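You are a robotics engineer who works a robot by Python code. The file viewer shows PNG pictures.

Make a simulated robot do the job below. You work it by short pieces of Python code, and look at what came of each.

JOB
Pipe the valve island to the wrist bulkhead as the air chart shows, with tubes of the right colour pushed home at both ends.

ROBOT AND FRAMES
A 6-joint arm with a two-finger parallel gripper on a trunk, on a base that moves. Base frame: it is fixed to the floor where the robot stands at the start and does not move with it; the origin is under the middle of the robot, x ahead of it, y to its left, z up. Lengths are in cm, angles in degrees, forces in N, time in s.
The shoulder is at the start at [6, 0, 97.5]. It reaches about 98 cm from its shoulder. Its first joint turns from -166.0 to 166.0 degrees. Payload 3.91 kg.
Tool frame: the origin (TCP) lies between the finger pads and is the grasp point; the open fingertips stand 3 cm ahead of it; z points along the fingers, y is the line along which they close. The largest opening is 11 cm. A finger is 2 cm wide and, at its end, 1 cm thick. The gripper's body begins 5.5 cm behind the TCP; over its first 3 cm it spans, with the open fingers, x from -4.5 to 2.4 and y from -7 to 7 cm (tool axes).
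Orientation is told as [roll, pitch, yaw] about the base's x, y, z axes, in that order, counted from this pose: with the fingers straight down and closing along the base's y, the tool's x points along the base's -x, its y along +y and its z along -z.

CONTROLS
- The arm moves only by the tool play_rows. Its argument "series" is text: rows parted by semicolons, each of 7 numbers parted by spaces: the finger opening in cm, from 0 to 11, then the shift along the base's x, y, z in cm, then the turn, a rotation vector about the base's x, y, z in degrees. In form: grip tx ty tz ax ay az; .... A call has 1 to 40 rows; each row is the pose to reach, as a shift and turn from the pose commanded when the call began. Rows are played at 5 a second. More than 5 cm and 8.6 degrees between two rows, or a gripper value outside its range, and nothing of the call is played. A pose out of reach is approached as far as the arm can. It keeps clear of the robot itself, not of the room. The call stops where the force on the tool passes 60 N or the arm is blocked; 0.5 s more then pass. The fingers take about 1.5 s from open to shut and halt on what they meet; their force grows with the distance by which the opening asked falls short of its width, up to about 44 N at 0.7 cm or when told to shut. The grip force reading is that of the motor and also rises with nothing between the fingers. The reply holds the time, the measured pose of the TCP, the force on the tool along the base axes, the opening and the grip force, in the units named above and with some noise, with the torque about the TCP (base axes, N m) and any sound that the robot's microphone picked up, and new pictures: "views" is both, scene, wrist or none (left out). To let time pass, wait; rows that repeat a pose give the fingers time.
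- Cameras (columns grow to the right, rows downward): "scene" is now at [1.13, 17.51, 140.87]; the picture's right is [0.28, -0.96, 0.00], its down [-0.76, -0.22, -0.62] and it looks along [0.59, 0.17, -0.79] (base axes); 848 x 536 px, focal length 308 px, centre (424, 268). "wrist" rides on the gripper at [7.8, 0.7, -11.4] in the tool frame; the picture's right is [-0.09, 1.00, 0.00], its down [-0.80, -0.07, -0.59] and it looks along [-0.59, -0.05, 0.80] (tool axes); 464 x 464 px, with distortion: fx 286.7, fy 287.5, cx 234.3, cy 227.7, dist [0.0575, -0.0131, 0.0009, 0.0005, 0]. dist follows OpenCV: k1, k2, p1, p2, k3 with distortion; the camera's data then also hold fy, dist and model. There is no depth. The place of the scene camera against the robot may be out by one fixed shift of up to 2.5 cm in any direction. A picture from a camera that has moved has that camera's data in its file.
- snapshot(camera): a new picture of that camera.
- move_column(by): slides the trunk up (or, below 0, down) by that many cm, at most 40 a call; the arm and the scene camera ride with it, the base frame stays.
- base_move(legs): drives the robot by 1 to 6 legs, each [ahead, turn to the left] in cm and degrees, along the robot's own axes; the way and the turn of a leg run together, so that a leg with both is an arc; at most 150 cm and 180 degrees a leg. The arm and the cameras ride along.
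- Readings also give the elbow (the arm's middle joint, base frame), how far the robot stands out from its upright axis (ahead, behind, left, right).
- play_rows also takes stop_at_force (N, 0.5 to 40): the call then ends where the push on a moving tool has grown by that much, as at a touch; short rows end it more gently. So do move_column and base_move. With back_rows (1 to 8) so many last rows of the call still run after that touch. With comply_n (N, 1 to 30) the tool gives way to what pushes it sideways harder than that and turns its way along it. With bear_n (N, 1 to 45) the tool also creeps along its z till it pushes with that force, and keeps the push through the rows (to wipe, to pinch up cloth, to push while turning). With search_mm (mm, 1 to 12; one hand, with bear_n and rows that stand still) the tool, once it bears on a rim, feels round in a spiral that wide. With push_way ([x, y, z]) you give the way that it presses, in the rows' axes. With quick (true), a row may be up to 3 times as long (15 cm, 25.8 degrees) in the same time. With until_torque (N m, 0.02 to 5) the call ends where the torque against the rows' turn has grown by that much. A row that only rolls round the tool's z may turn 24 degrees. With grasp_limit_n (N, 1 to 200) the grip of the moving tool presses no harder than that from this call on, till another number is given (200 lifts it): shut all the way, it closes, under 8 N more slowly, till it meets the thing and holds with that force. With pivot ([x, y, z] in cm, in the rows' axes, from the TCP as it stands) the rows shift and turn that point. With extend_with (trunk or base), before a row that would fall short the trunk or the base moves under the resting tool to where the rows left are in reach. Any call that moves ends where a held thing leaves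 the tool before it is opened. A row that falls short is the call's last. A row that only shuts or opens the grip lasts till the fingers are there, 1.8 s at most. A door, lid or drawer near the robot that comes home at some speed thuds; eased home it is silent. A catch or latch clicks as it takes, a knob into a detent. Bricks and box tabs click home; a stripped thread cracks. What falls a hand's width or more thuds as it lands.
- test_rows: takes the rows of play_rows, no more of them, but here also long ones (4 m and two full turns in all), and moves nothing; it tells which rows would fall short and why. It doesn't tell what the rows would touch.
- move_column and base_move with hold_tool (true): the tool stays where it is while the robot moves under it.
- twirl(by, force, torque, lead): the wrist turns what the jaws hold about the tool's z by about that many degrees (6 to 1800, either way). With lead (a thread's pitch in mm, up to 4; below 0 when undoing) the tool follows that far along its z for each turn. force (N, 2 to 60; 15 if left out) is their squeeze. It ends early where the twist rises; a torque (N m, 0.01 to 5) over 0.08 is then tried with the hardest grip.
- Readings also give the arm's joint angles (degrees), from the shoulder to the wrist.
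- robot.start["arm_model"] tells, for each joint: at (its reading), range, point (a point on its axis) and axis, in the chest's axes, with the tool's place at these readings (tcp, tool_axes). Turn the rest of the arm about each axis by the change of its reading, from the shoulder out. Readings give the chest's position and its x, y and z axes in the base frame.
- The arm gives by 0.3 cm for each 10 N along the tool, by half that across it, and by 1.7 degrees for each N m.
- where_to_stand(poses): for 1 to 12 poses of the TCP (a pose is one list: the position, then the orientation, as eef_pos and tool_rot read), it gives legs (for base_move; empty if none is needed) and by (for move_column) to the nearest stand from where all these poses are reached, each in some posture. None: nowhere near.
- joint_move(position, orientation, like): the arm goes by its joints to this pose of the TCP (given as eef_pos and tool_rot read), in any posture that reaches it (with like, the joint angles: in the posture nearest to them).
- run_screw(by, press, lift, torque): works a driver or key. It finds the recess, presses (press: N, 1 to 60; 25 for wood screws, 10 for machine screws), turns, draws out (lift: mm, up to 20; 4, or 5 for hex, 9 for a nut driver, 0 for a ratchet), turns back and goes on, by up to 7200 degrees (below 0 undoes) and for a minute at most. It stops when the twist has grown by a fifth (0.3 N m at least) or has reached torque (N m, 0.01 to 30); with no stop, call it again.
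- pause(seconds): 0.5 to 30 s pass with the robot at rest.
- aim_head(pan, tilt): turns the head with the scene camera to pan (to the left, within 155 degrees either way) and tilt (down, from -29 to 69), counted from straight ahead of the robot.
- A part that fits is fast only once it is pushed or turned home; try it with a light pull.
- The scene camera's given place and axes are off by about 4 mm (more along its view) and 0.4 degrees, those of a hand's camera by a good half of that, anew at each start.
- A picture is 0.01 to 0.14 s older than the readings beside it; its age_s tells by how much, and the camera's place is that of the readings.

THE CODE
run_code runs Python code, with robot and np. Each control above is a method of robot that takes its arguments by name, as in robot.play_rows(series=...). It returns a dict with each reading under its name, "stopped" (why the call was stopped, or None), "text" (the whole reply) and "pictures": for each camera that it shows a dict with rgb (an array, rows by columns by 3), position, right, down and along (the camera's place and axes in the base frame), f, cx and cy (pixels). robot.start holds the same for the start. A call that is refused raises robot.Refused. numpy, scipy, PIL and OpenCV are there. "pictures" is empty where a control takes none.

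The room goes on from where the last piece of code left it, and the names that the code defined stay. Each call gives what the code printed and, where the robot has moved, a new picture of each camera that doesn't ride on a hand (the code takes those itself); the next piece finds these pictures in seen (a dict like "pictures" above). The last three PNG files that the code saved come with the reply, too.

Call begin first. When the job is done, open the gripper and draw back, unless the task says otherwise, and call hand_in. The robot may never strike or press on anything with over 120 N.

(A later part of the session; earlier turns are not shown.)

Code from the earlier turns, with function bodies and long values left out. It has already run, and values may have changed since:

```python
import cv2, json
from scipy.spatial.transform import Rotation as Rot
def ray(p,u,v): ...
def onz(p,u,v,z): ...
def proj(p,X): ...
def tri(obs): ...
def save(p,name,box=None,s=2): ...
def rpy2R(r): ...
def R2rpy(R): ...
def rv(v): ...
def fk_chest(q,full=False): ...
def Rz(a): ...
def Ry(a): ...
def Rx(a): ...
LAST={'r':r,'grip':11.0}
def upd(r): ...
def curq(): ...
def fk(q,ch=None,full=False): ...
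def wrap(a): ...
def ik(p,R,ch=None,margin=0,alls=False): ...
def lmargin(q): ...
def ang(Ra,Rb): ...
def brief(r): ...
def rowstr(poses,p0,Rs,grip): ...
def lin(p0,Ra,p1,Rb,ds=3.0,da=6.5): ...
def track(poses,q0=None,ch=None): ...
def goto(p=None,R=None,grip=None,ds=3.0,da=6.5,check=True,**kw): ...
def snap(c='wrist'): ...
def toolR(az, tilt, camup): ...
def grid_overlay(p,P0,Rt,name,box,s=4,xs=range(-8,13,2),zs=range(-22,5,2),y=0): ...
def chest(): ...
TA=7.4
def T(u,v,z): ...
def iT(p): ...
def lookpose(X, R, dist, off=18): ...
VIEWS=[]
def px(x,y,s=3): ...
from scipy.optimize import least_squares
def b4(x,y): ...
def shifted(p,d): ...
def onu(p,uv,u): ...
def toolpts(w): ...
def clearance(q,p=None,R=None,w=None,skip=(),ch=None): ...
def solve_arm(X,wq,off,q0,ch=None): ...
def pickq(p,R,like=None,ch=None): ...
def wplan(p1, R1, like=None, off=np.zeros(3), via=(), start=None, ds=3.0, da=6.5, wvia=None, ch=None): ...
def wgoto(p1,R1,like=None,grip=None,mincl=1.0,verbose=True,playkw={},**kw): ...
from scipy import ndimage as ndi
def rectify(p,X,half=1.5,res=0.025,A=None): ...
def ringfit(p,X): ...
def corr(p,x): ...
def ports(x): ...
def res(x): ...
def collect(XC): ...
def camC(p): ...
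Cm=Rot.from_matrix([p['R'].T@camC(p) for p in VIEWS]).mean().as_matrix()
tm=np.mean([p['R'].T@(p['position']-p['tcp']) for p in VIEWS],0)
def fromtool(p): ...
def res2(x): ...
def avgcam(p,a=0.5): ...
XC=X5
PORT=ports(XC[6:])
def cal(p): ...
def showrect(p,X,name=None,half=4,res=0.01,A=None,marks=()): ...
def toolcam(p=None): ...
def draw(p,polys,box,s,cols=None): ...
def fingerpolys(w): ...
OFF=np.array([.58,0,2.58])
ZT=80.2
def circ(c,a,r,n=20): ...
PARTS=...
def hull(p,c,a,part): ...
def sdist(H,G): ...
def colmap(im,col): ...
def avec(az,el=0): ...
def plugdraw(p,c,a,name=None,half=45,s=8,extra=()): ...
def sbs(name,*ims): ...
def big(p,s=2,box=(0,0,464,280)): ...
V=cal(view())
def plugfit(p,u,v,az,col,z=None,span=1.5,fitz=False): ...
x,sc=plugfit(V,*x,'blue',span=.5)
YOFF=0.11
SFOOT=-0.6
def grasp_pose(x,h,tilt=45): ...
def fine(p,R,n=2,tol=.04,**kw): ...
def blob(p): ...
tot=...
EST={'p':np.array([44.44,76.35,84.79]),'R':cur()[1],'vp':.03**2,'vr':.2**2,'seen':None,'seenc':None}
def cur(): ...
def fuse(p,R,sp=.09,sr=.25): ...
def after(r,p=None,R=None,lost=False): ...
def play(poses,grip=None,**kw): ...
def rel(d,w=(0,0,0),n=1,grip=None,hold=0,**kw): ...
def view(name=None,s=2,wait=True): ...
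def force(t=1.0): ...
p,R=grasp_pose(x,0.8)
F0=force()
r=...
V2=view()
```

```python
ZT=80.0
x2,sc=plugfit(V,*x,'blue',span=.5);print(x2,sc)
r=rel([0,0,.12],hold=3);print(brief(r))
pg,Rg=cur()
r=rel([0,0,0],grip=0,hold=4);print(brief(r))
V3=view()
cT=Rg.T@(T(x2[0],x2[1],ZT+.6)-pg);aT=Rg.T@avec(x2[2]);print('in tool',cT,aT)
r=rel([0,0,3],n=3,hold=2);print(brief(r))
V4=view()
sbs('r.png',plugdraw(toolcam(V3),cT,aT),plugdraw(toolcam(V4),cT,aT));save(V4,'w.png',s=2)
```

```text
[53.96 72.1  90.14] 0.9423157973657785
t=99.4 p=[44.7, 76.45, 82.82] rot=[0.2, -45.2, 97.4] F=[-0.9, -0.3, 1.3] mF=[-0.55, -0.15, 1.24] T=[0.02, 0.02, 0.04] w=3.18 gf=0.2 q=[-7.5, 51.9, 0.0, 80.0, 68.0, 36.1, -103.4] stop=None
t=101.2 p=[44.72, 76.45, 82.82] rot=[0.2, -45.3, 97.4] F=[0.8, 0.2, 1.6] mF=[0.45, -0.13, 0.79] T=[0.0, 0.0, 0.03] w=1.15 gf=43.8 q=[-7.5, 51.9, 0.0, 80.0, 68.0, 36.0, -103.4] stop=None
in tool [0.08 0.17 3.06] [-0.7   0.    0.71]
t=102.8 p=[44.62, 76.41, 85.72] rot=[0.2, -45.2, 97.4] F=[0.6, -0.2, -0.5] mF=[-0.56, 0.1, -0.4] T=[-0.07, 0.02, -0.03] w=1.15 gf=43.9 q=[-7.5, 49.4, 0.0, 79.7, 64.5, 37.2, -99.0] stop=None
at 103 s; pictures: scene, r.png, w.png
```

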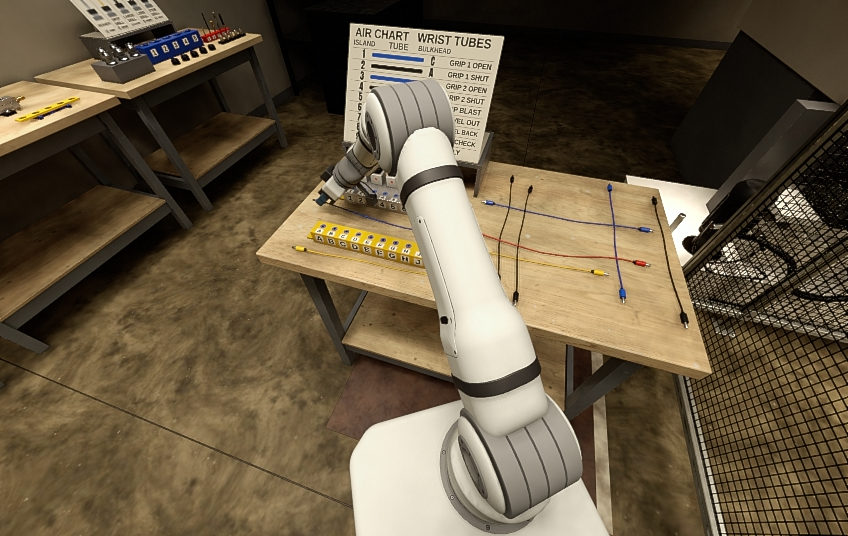

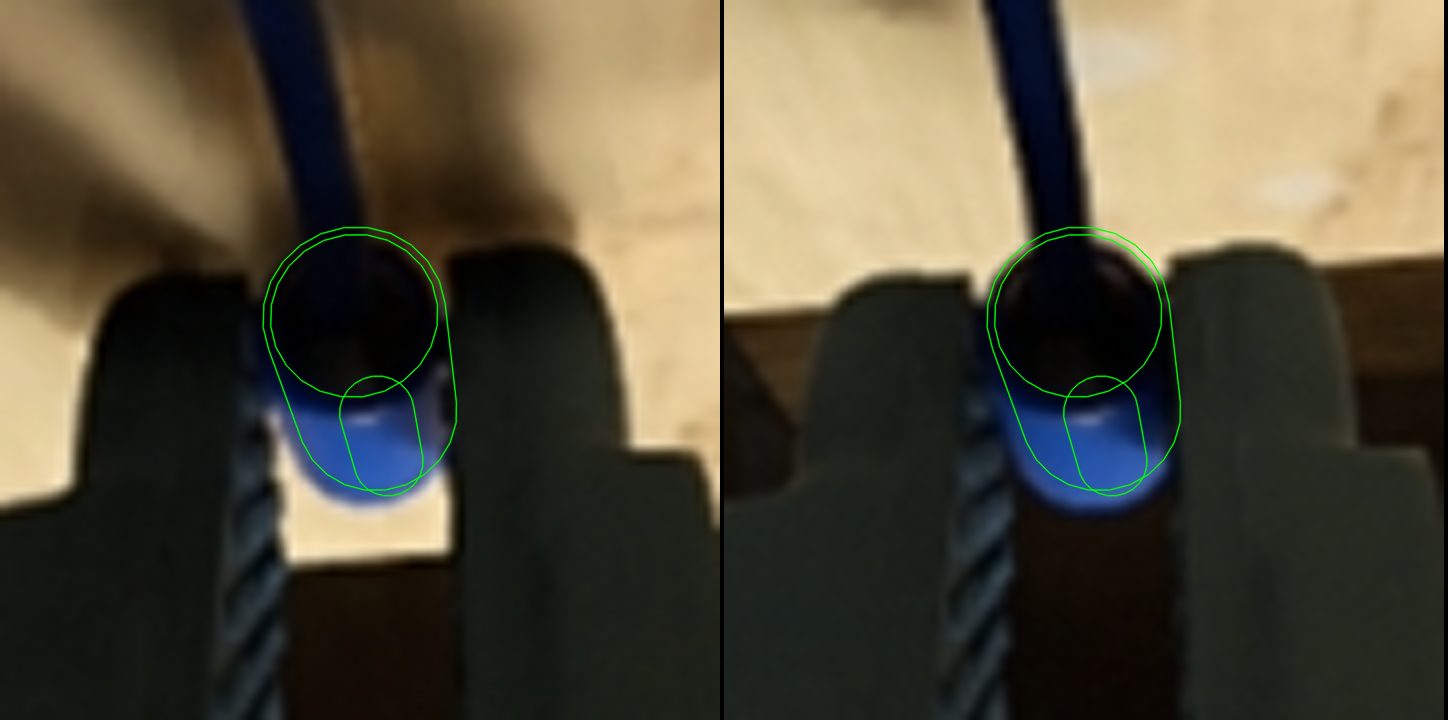

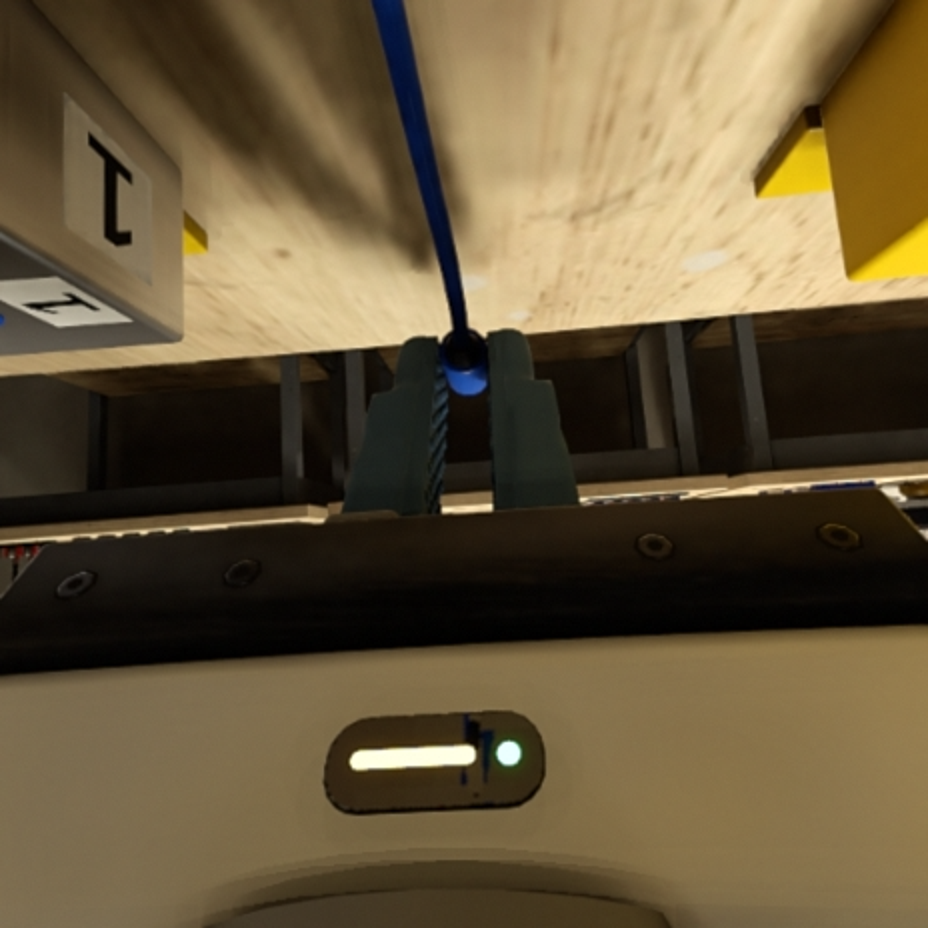

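```python
for n in PORT: PORT[n]=PORT[n].copy()
H={'c':np.array([0.0,0.10,2.975]),'a':np.array([-.7071,0,.7071])}
def tipT(): return H['c']+2.55*H['a']
def insR(az=0):
    th=np.degrees(np.arctan2(-H['a'][0],H['a'][2]));return toolR(TA+az,th,True)
def overport(n,h,az=0):
    R=insR(az);return PORT[n]+[0,0,h]-R@tipT(),R
p,R=overport('1',2.0)
r=wgoto(p,R,like=[0,0,0,0,-60,40,-85],off=H['c'],via=[T(54,71,92),T(58,67,94)],ds=2,da=5,mincl=1.5);print(brief(r))
V5=view();sbs('r.png',big(V5),plugdraw(toolcam(V5),H['c'],H['a']))
def ringsolve(V,row,verbose=True,thr=.85):
    # offset of the camera (table frame) that puts the seen rings on the known grid
    ob=[]
    for n in row:
        f=ringfit(V,PORT[n])
        if f and f[1]>thr: ob.append((n,f[2],f[1]))
    if len(ob)<2: return None,ob
    def f(d): return np.concatenate([proj(shifted(V,d),PORT[n])[0]-uv for n,uv,_ in ob]+[d*.3])
    so=least_squares(f,np.zeros(3),loss='soft_l1',f_scale=.3)
    if verbose: print('rings',[(n,round(s_,2)) for n,_,s_ in ob],'shift',iT(so.x),'res',np.abs(so.fun[:-3]).max().round(2))
    return so.x,ob
d,ob=ringsolve(V5,'123456789')
```

```text
plan 27 rows, end q [-19.  48.   0.  74. -56.  42. -90.] clear (2.23, 'valves', 'tip') margin 68.1
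t=109.1 p=[51.55, 73.05, 90.81] rot=[0.0, 45.2, -172.8] F=[0.4, 0.0, -0.6] mF=None T=[0.0, 0.01, -0.01] w=1.15 gf=43.5 q=[-19.2, 48.0, 0.0, 73.4, -56.1, 42.3, -90.2] stop=None
rings [('3', 0.99), ('4', 0.99), ('5', 0.99)] shift [0.06 0.08 0.22] res 0.2
at 110 s; pictures: scene, r.png
```

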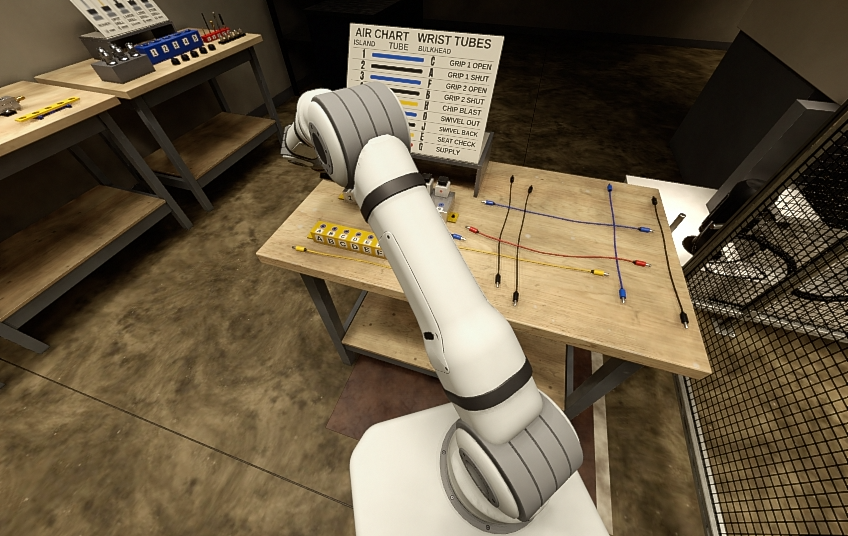

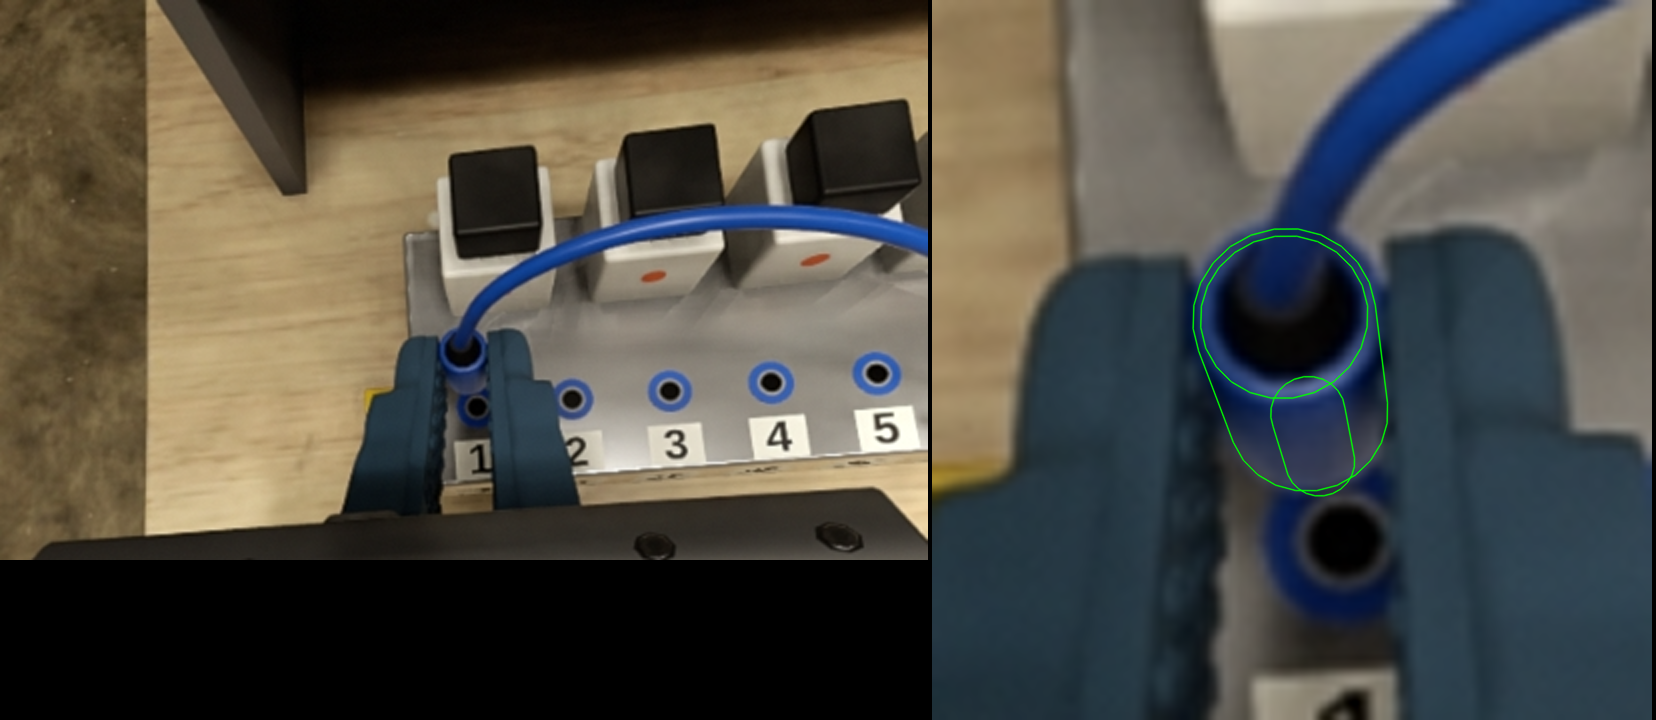

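```python
for n in PORT: PORT[n][2]=84.0
def holefit(p,X,span=.45):
    im,P,uv=rectify(p,X,.5+span);g_=im.astype(np.float32)[...,:2].mean(2)
    g=np.arange(-.5,.501,.025);rr=np.hypot(*np.meshgrid(g,g));t=ndi.gaussian_filter(((rr>.33)&(rr<.45))*1.+(rr>=.45)*.35,1.6).astype(np.float32);mask=(rr<.47).astype(np.float32)
    m=cv2.matchTemplate(g_,t,cv2.TM_CCOEFF_NORMED,mask=mask);m=np.nan_to_num(m,nan=-1,posinf=-1,neginf=-1);i,j=np.unravel_index(m.argmax(),m.shape)
    if i in(0,m.shape[0]-1) or j in(0,m.shape[1]-1): return None
    di=.5*(m[i-1,j]-m[i+1,j])/(m[i-1,j]-2*m[i,j]+m[i+1,j]);dj=.5*(m[i,j-1]-m[i,j+1])/(m[i,j-1]-2*m[i,j]+m[i,j+1])
    return P[i+20,j+20]+di*(P[1,0]-P[0,0])+dj*(P[0,1]-P[0,0]),float(m[i,j])
def rowof(n): return '123456789' if n in '123456789' else 'ABCDEFGHJ'
def align_err(V,n):
    d,ob=ringsolve(V,rowof(n))
    if d is None: d=np.zeros(3);print('no rings')
    Vs=shifted(V,d);h=holefit(Vs,PORT[n]);tip=V['tcp']+d+V['R']@tipT()
    e1=PORT[n]-tip
    print('by rings',iT(e1),'by hole',None if h is None else (iT(h[0]-tip),round(h[1],2)))
    return e1,(None if h is None else h[0]-tip),(0 if h is None else h[1]),Vs
e1,e2,sc,Vs=align_err(V5,'1')
r=rel([e2[0],e2[1],0],hold=1);V5=view();e1,e2,sc,Vs=align_err(V5,'1')
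```

```text
rings [('3', 0.99), ('4', 0.99), ('5', 0.99)] shift [0.06 0.08 0.01] res 0.2
by rings [-0.07 -0.09 -2.22] by hole (array([-0.12, -0.07, -2.22]), 0.97)
rings [('3', 0.98), ('4', 0.99), ('5', 0.99)] shift [ 0.01  0.1  -0.04] res 0.18
by rings [ 0.1  -0.05 -2.19] by hole (array([ 0.05, -0.03, -2.19]), 0.95)
at 111 s; pictures: scene
```

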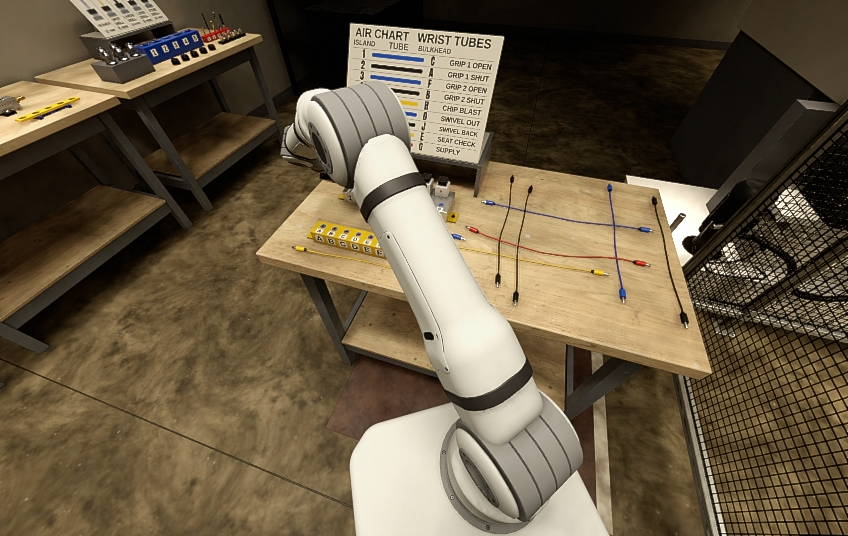

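```python
r=rel([e2[0],e2[1],-1.8],n=3,hold=1);V5=view();e1,e2,sc,Vs=align_err(V5,'1')
hgt=-e1[2];F0=force();print(F0)
for k in range(22):
    r=rel([0,0,-.1],hold=2);hgt-=.1;F=iT(np.array(r['mean force'])-F0);print(round(hgt,2),F,r['grip_width'],r.get('sound'),[l for l in r['text'].split('\n') if 'click' in l or 'sound' in l or 'hear' in l])
    if np.linalg.norm(F)>7: break
V6=view();e1,e2,sc,Vs=align_err(V6,'1');sbs('r.png',big(V6),plugdraw(toolcam(V6),H['c'],H['a']))
```

```text
rings [('2', 0.91), ('3', 0.99), ('4', 0.99)] shift [-0.02  0.03 -0.01] res 0.14
by rings [ 0.09  0.06 -0.43] by hole None
[ 0.02  0.07 -0.45]
0.33 [-0.09  0.13 -0.01] 1.15 None []
0.23 [-0.28  0.26  0.38] 1.15 None []
0.13 [ 0.05 -0.07  0.48] 1.15 None []
0.03 [0.2  0.29 0.14] 1.15 None []
-0.07 [ 0.11 -0.03  0.45] 1.15 None []
-0.17 [-0.37  0.21  0.31] 1.15 None []
-0.27 [-0.1   1.08  1.14] 1.15 None []
-0.37 [-0.22  0.91  1.9 ] 1.15 None []
-0.47 [-0.5   2.33  3.03] 1.15 None []
-0.57 [-0.42  2.22  4.05] 1.15 None []
-0.67 [-0.81  2.47  4.33] 1.15 None []
-0.77 [-0.5   2.22  4.5 ] 1.15 None []
-0.87 [-0.54  2.33  3.14] 1.15 None []
-0.97 [-0.3   3.06  4.05] 1.15 None []
-1.07 [-0.59  2.54  5.  ] 1.15 None []
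-1.17 [-0.13  2.43  6.31] 1.15 None []
-1.27 [-0.77  2.32  8.  ] 1.15 None []
rings [('2', 0.97), ('3', 0.99), ('4', 0.99)] shift [0.07 0.06 0.17] res 0.07
by rings [ 0.02 -0.01  0.94] by hole None
at 126 s; pictures: scene, r.png
```

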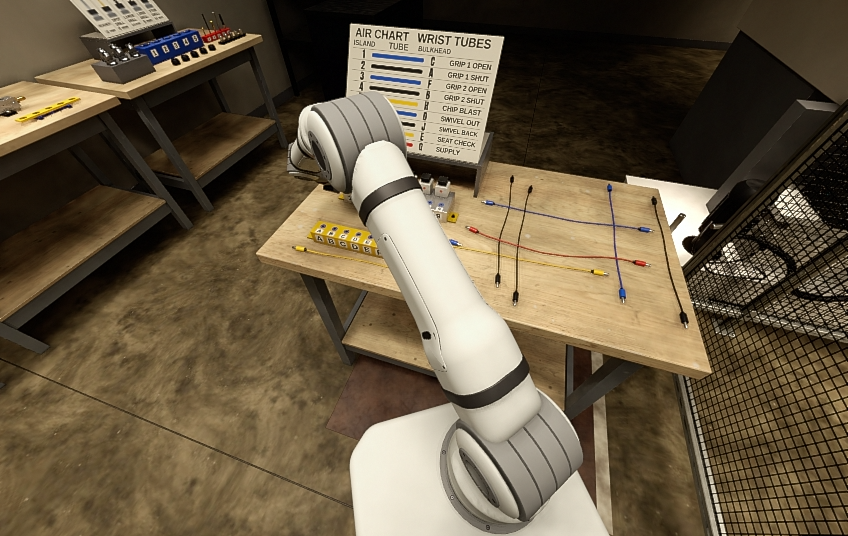

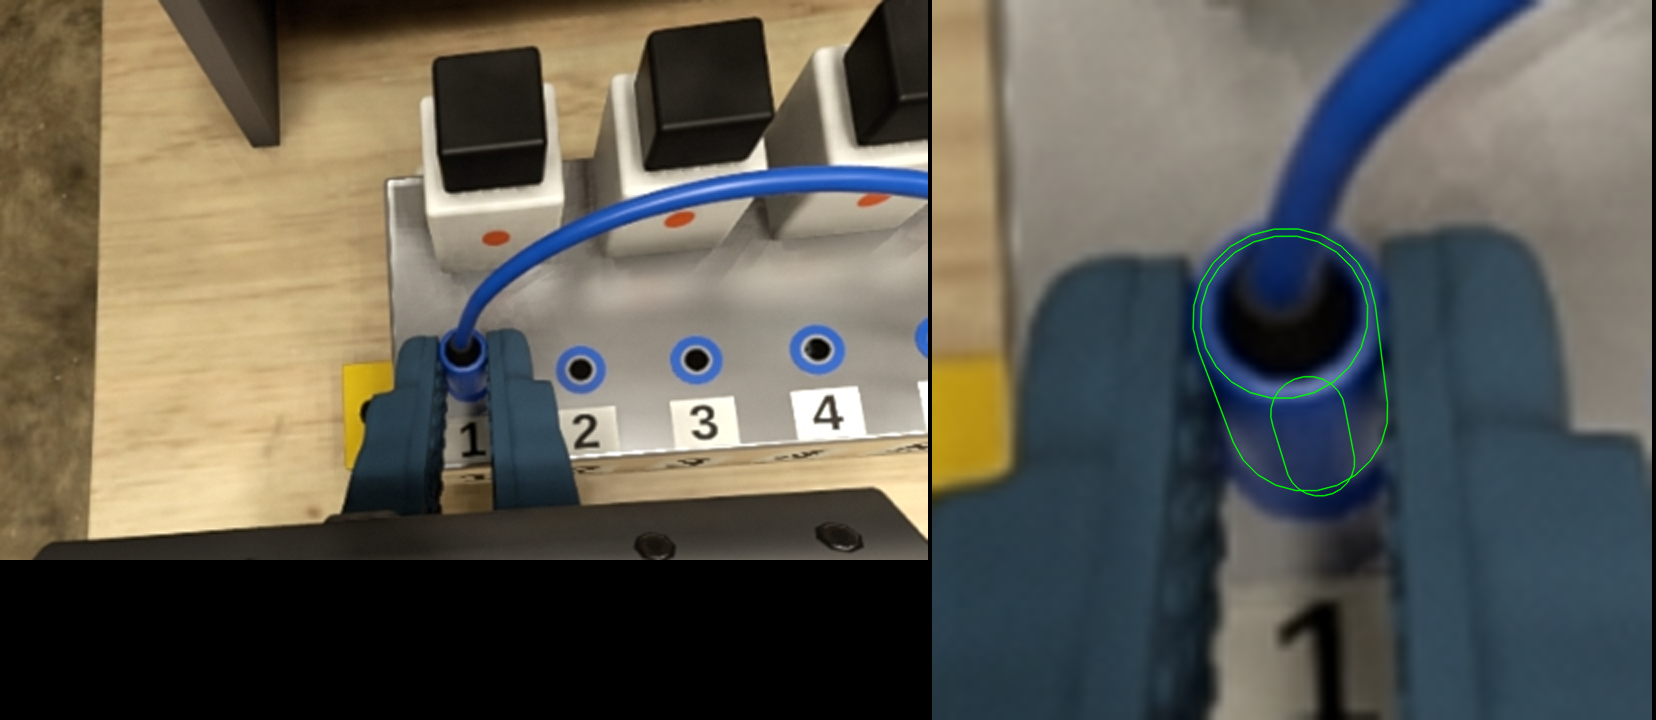

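```python
def depth(n,V=None):
    V=V or view(wait=False);d,ob=ringsolve(V,rowof(n),False)
    if d is None: return None
    return iT(PORT[n]-(V['tcp']+d+V['R']@tipT()))
def extra(r):
    known=('time_s','eef_pos','tool_rot','wrist_force','mean force','ft_torque','grip_width','grip_force','joint angles','elbow','trunk travel','robot x','stands out','chest','head pan')
    return [l for l in r['text'].split('\n') if not l.startswith(known)]
r=rel(T(0,.04,0),hold=1)
for k in range(14):
    r=rel([0,0,-.1],hold=2);hgt-=.1;F=iT(np.array(r['mean force'])-F0);print(round(hgt,2),F,r['ft_torque'],depth('1'),extra(r))
    if np.linalg.norm(F)>22: break
V6=view();sbs('r.png',big(V6),plugdraw(toolcam(V6),H['c'],H['a']))
```

```text
-1.37 [0.1  0.7  8.64] [0.04, -0.21, 0.0] [ 0.04 -0.02  0.93] ["joints allow a turn about the tool's z of: [250.0, -80.0]"]
-1.47 [ 0.5   0.58 10.6 ] [0.04, -0.2, 0.02] [ 0.04 -0.02  0.97] ["joints allow a turn about the tool's z of: [250.0, -80.0]"]
-1.57 [-0.    0.3  11.64] [0.04, -0.27, 0.0] [ 0.04 -0.02  1.02] ["joints allow a turn about the tool's z of: [250.0, -80.0]"]
-1.67 [ 0.21  0.07 11.88] [0.01, -0.27, -0.02] [ 0.04 -0.02  1.03] ["joints allow a turn about the tool's z of: [250.0, -80.0]"]
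-1.77 [-0.74  1.52 13.27] [0.12, -0.26, 0.04] [ 0.02 -0.01  1.1 ] ["joints allow a turn about the tool's z of: [250.0, -80.0]"]
-1.87 [-0.55  1.38 13.75] [0.11, -0.27, 0.05] [ 0.02 -0.01  1.11] ["joints allow a turn about the tool's z of: [250.0, -80.0]"]
-1.97 [ 0.2   1.69 10.27] [0.09, -0.22, 0.05] [ 0.01 -0.01  1.41] ["joints allow a turn about the tool's z of: [250.0, -80.0]", 'heard: snap']
-2.07 [-0.34  1.89 10.05] [0.15, -0.19, 0.04] [ 0.01 -0.01  1.5 ] ["joints allow a turn about the tool's z of: [250.0, -80.0]"]
-2.17 [-0.24  1.63 13.25] [0.09, -0.26, 0.02] [ 0.01 -0.01  1.52] ["joints allow a turn about the tool's z of: [250.0, -80.0]"]
-2.27 [ 0.19  1.82 14.69] [0.06, -0.24, 0.03] [ 0.01 -0.01  1.53] ["joints allow a turn about the tool's z of: [250.0, -90.0]"]
-2.37 [-0.25  2.09 15.31] [0.12, -0.25, 0.03] [ 0.01 -0.01  1.52] ["joints allow a turn about the tool's z of: [250.0, -90.0]"]
-2.47 [ 0.32  1.58 17.13] [0.06, -0.31, 0.03] [ 0.01 -0.01  1.53] ["joints allow a turn about the tool's z of: [250.0, -90.0]"]
-2.57 [ 0.76 -0.6  18.62] [0.04, -0.33, -0.03] [ 0.03 -0.02  1.51] ["joints allow a turn about the tool's z of: [250.0, -90.0]"]
-2.67 [ 0.39  1.   20.25] [0.05, -0.37, 0.02] [ 0.02 -0.01  1.53] ["joints allow a turn about the tool's z of: [250.0, -90.0]"]
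at 139 s; pictures: scene, r.png
```

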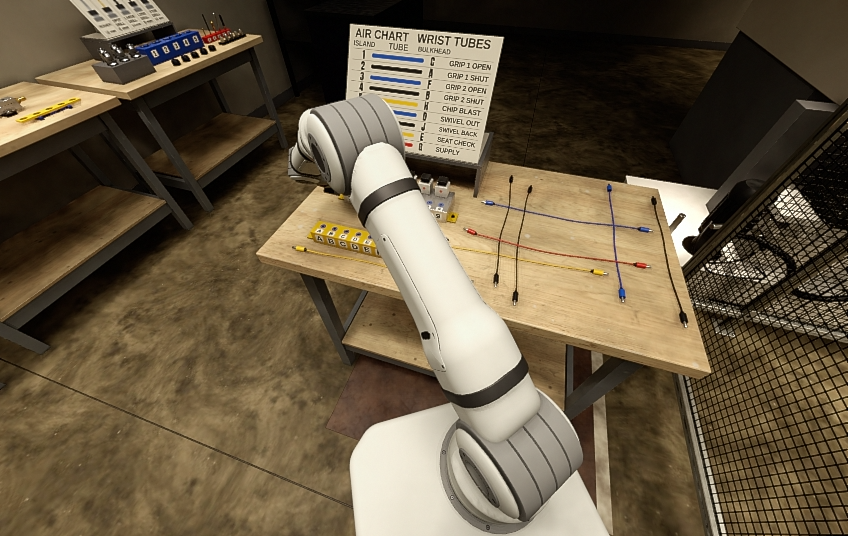

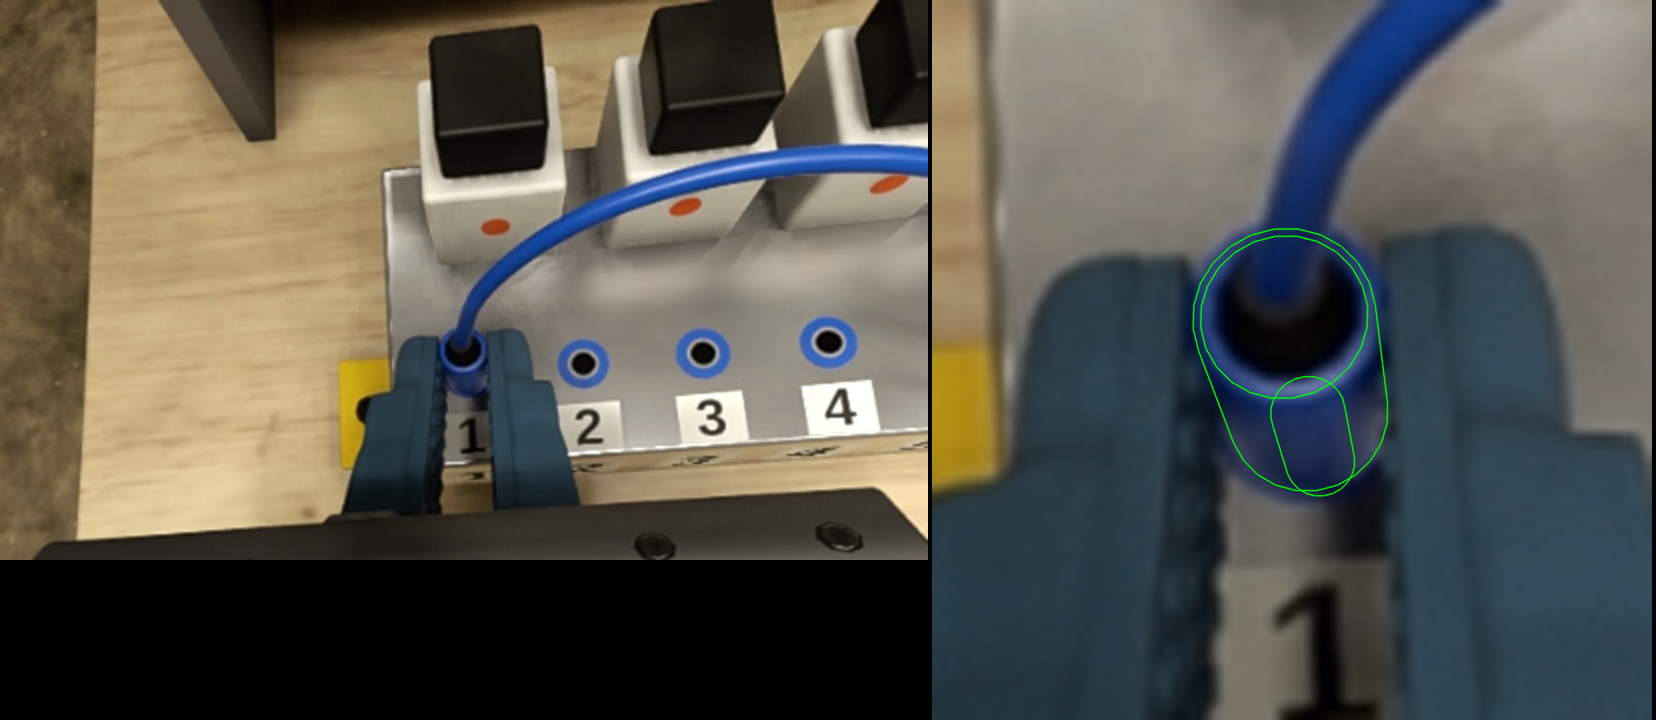

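```python
for dz in (.4,.3,.2,.1,.1,.1,.1,.1,.1,.1):
    r=rel([0,0,dz],hold=2);F=iT(np.array(r['mean force'])-F0);print(dz,F,depth('1'),extra(r)[1:])
    if F[2]<-3: break
r=rel([0,0,-.15],hold=2);print(iT(np.array(r['mean force'])-F0),depth('1'))
```

```text
0.4 [ 0.42  1.59 14.82] [ 0.01 -0.02  1.52] []
0.3 [-0.38  2.54  9.77] [ 0.01 -0.02  1.51] []
0.2 [-0.33  2.63  7.33] [ 0.   -0.02  1.5 ] []
0.1 [-0.13  2.65  5.17] [ 0.   -0.02  1.5 ] []
0.1 [-0.06  1.05  3.83] [ 0.02 -0.03  1.48] []
0.1 [0.25 0.21 2.24] [ 0.02 -0.03  1.47] []
0.1 [-0.68 -0.46 -0.6 ] [ 0.02 -0.03  1.46] []
estimate jumped [ 0.07  0.   -0.64]
0.1 [-1.53 -0.53 -4.43] [ 0.02 -0.03  1.46] []
[-1.86 -0.65 -4.95] [ 0.02 -0.03  1.46]
at 145 s; pictures: scene
```

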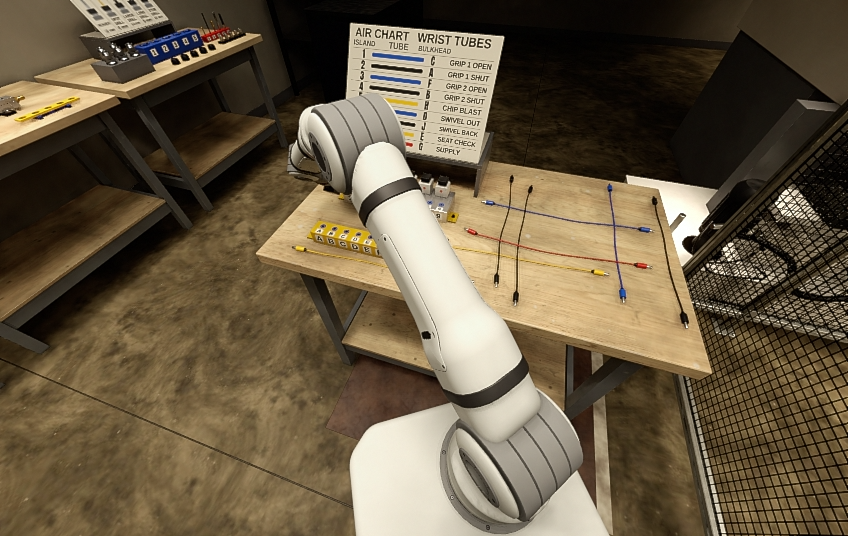

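```python
r=rel([0,0,-.2],hold=2);print(iT(np.array(r['mean force'])-F0))
r=rel([0,0,0],grip=2.0,hold=2);print(brief(r))
EST['vp']=.2**2
r=rel(-cur()[1][:,2]*5,n=5);print(brief(r));V7=view()
R=toolR(TA,35,True);p=lookpose(T(54,50,83),R,36)
r=wgoto(p,R,grip=2,via=[cur()[0]+T(-4,0,6)]);V8=view()
sbs('r.png',big(V7),big(V8))
```

```text
[-1.78 -1.35 -0.64]
t=146.5 p=[51.45, 72.93, 87.13] rot=[0.4, 45.2, -172.5] F=[-0.1, 0.2, -1.1] mF=[-0.34, 0.04, -0.02] T=[-0.01, 0.02, -0.02] w=2.05 gf=0.1 q=[-19.3, 50.6, 0.0, 74.7, -59.9, 40.5, -85.2] stop=None
t=148.0 p=[47.86, 72.52, 90.59] rot=[0.4, 45.2, -172.5] F=[-0.2, 0.4, -0.9] mF=None T=[0.02, -0.02, 0.01] w=2.05 gf=0.0 q=[-21.8, 44.9, 0.0, 79.9, -59.2, 42.5, -84.2] stop=None
plan 10 rows, end q [ -20.   10.    0.  111.  -41.   44. -101.] clear (6.62, 'isl', 'tip') margin 36.0
at 151 s; pictures: scene, r.png
```

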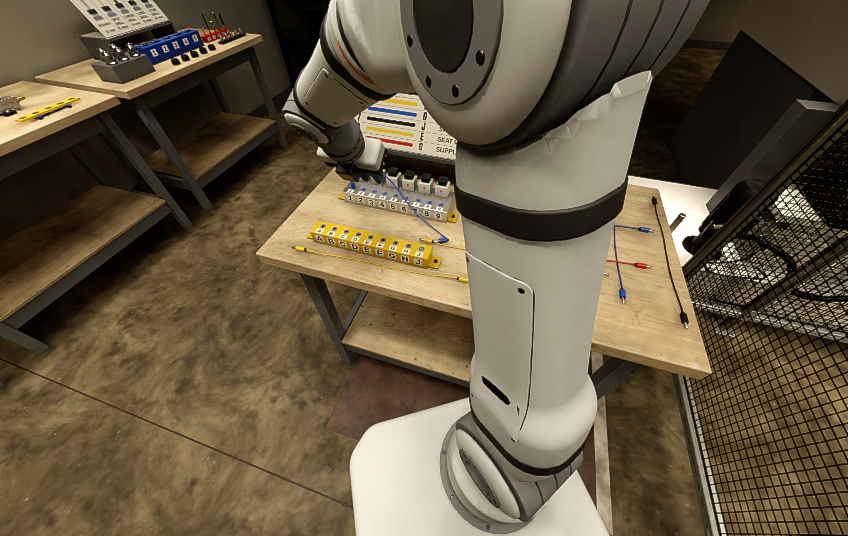

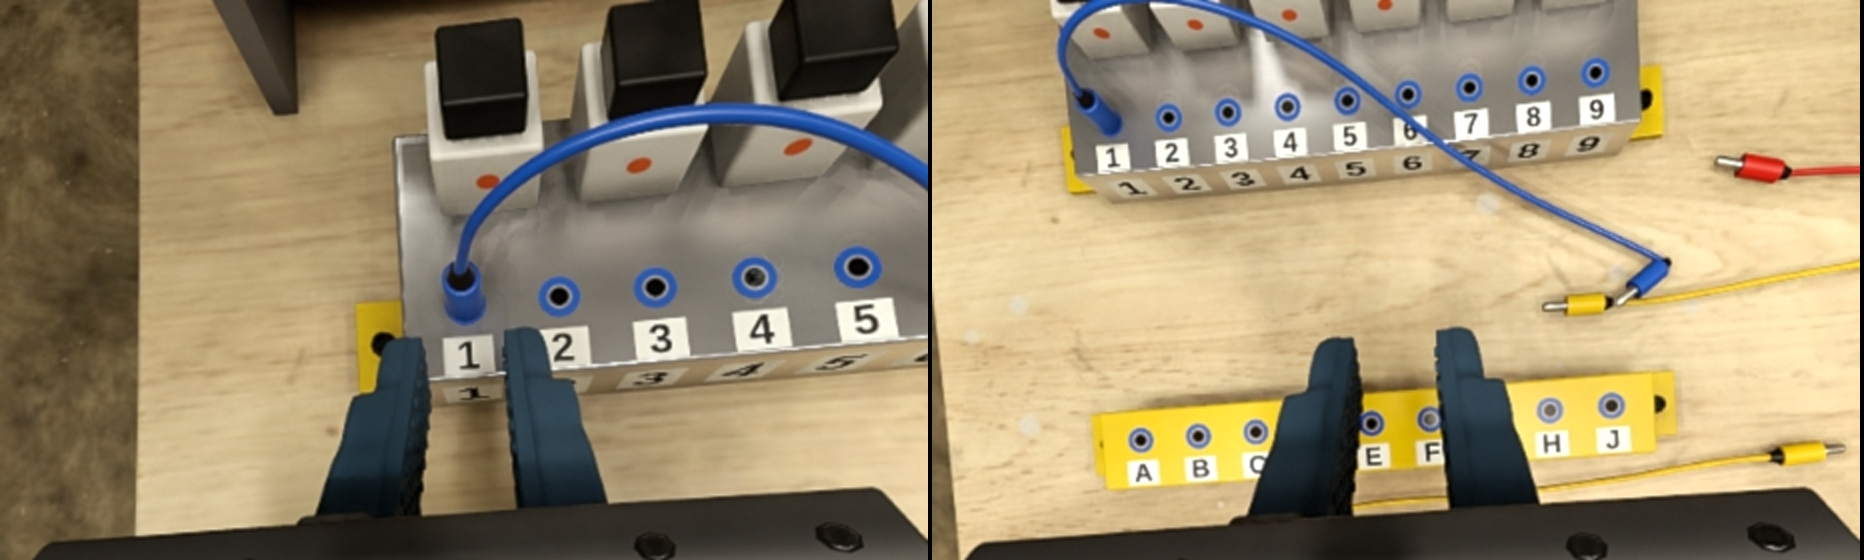

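```python
c=iT(onz(V8,(1650-932)/2,276/2,80.6));t=iT(onz(V8,(1620-932)/2,302/2,80.6));az=np.degrees(np.arctan2(*(t-c)[[1,0]]));print(c,t,az)
R=toolR(TA-70,15,True);p=lookpose(T(*c),R,23,off=18)
r=wgoto(p,R,grip=6,via=[T(45,38,100)],like=[0,0,0,0,0,70,-70]);Va=view()
R=toolR(TA-20,35,True);p=lookpose(T(*c),R,23,off=18)
r=wgoto(p,R,grip=6);Vb=view()
xa,sc=plugfit(Va,c[0],c[1],az,'blue');print(xa,sc)
xb,sc=plugfit(Vb,c[0],c[1],az,'blue');print(xb,sc)
sbs('r.png',big(Va),plugdraw(Va,T(*xa[:2],80.6),avec(xa[2])))
sbs('r2.png',big(Vb),plugdraw(Vb,T(*xa[:2],80.6),avec(xa[2])))
```

```text
[52.34 34.7  80.6 ] [50.94 36.54 80.6 ] 127.0952047834525
plan 12 rows, end q [ -0.  27.   0. 103. -18.  55. -66.] clear (4.32, 'bulk', 'tip') margin 31.2
plan 9 rows, end q [ -9.  18.   0. 128. -65.  34. -62.] clear (2.36, 'bulk', 'tip') margin 19.4
[ 52.33  34.89 126.02] 0.8505653411763079
[ 52.4   34.85 126.34] 0.8540412101617721
at 158 s; pictures: scene, r.png, r2.png
```

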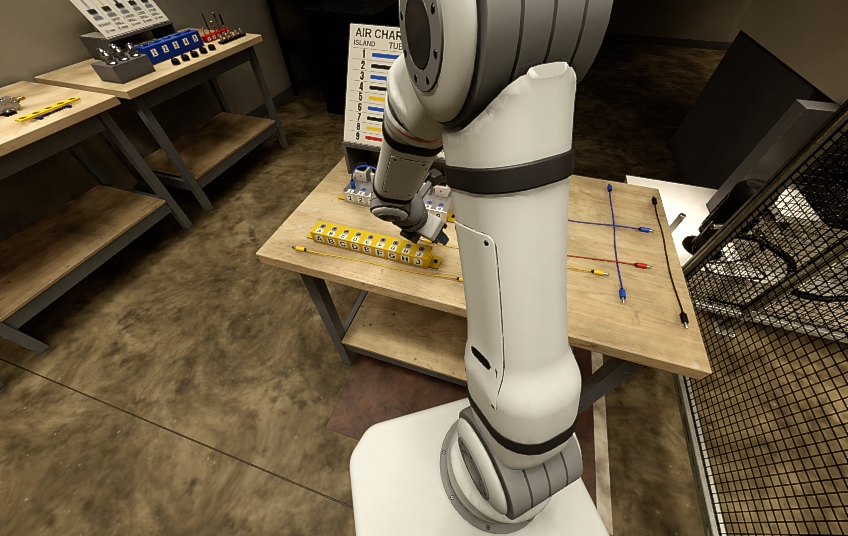

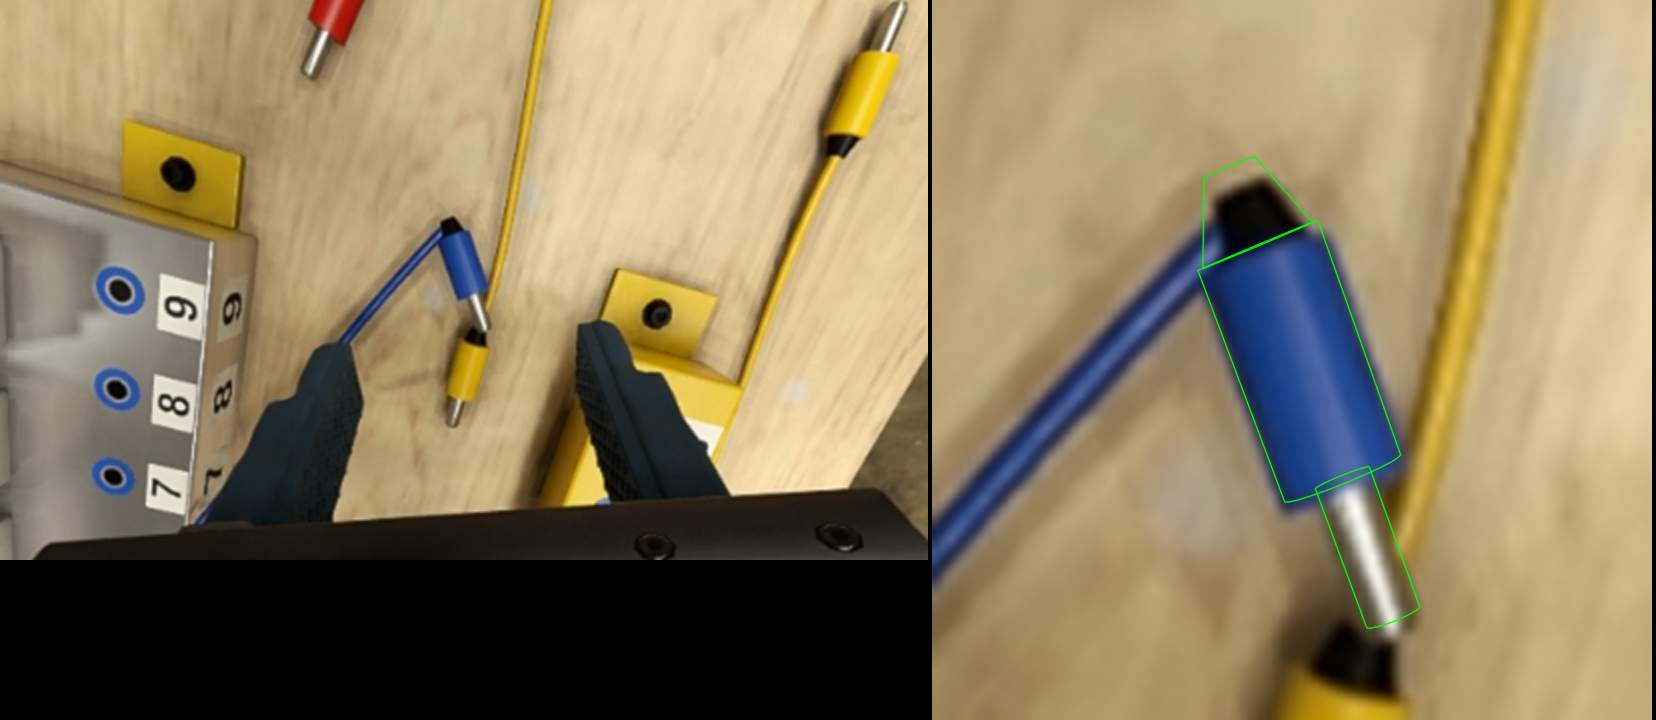

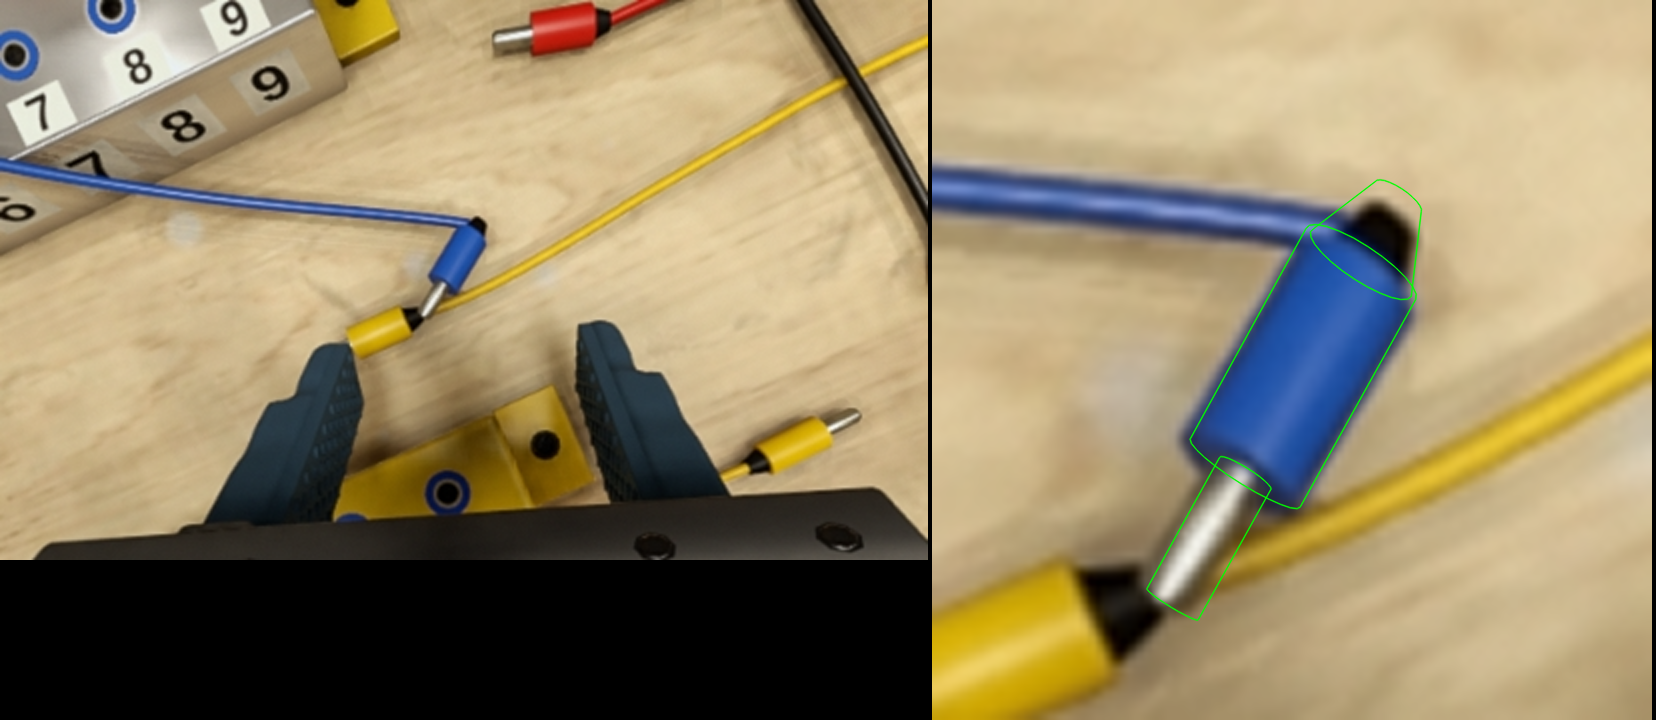

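```python
PARTS.update({'sleeve':((-1.1,.62),(1.1,.62)),'cone':((-1.7,.25),(-1.1,.5)),'stem':((1.1,.29),(2.55,.29))})
def plugfit3(Vs,x0,col,tube=False,prior=None):
    # x = u,v,z,az,el
    D=[]
    for p in Vs:
        M=colmap(p['rgb'],col);X=T(*x0[:3]);c0=proj(p,X)[0];rad=2.4*p['f']/np.linalg.norm(X-p['position'])*1.1
        xs=np.arange(max(0,int(c0[0]-rad)),min(M.shape[1],int(c0[0]+rad)));ys=np.arange(max(0,int(c0[1]-rad)),min(M.shape[0],int(c0[1]+rad)))
        D.append((p,np.stack(np.meshgrid(xs,ys),-1).reshape(-1,2).astype(float),M[np.ix_(ys,xs)].ravel()))
    parts=['sleeve']+(['cone'] if col=='black' else [])+(['tube'] if tube else [])
    def f(x,soft):
        c,a=T(*x[:3]),avec(x[3],x[4]);o=[]
        for p,G,m in D:
            d=np.min([sdist(hull(p,c,a,k),G) for k in parts],0)
            if col!='black':
                cs=(c-p['position'])@a
                d=np.maximum(d,-sdist(hull(p,c,a,'cone' if cs>0 else 'stem'),G))
            o.append(1/(1+np.exp(np.clip(d/soft,-30,30)))-m)
        return np.concatenate(o)
    x=np.array(x0,float)
    for soft in(1.2,.5): x=x+least_squares(lambda d:f(x+d-10,soft),np.full(5,10.),x_scale=[.1,.1,.1,3,3],diff_step=1e-3).x-10
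    return x
x3=plugfit3([Va,Vb],[*xa[:2],80.7,xa[2],8],'blue');print(x3)
sbs('r.png',*[plugdraw(v,T(*x3[:3]),avec(*x3[3:]),half=40) for v in(Va,Vb)])
def z8(x,y): 
    return None
print(tri([(Va,487/2,329/2),(Vb,425/2,315/2)]),iT(tri([(Va,487/2,329/2),(Vb,425/2,315/2)])[0]),iT(tri([(Va,449/2,218/2),(Vb,479/2,219/2)])[0]))
```

```text
[ 52.28  34.91  80.95 127.13   7.85]
(array([45.57, 43.12, 81.27]), [array([ 0.2, -0.2]), array([-0.3,  0. ])]) [50.74 36.9  81.27] [53.15 33.58 80.9 ]
at 158 s; pictures: r.png
```

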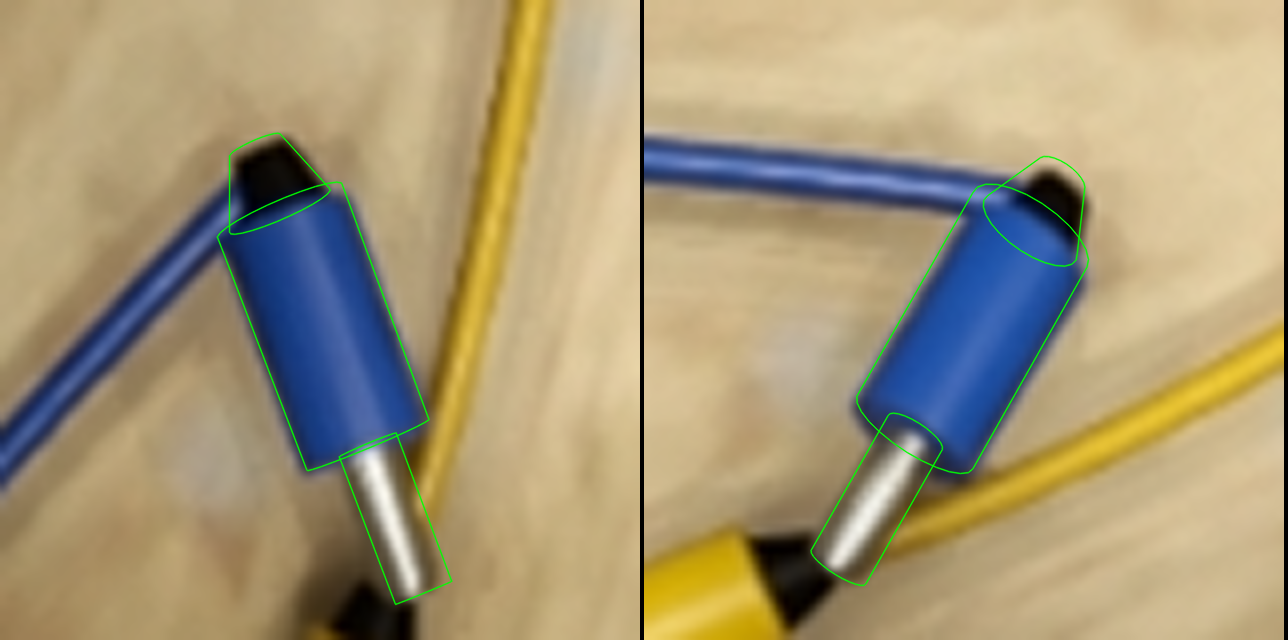

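```python
def topR(camaz): return toolR(TA+camaz,0,True)
R=topR(x3[3]);c=T(x3[0],x3[1],0)+.45*avec(x3[3]);p=c+[0,0,80.47]-R@[0,YOFF,3]
r=wgoto(p+[0,0,4],R,grip=2.1,via=[T(48,34,95)],like=[0,0,0,0,0,70,70],mincl=.5)
Vc=view();F0=force(.6)
r=rel([0,0,-4],n=8,hold=2,stop_at_force=4);print(brief(r));Vd=view()
r=rel([0,0,0],grip=0,hold=2);print(brief(r))
r=rel([0,0,2],n=3,hold=1);print(brief(r));Ve=view()
sbs('r.png',*[big(v,4,(170,110,300,250)) for v in(Vc,Vd,Ve)])
```

```text
plan 40 rows, end q [  8.  28.   0. 107.   0.  46.  77.] clear (2.73, 'bulk', 'tip') margin 19.7
t=169.8 p=[46.93, 41.49, 83.48] rot=[-0.1, -0.1, -45.4] F=[0.1, -1.1, 0.7] mF=[0.49, -0.34, -0.15] T=[-0.03, -0.03, -0.02] w=2.13 gf=0.1 q=[8.2, 31.5, 0.0, 107.9, -0.2, 40.6, 77.4] stop=None
t=171.4 p=[46.95, 41.5, 83.46] rot=[-0.1, -0.1, -45.4] F=[0.1, 0.0, 0.7] mF=[-0.1, -0.36, 0.47] T=[-0.02, -0.02, -0.04] w=1.12 gf=43.9 q=[8.2, 31.5, 0.0, 107.9, -0.2, 40.6, 77.4] stop=None
t=172.5 p=[46.85, 41.57, 85.5] rot=[0.0, -0.1, -45.4] F=[0.6, 0.4, -0.2] mF=None T=[0.0, 0.02, 0.02] w=1.12 gf=43.4 q=[8.3, 29.6, 0.0, 107.4, -0.2, 43.0, 77.3] stop=None
at 173 s; pictures: scene, r.png
```

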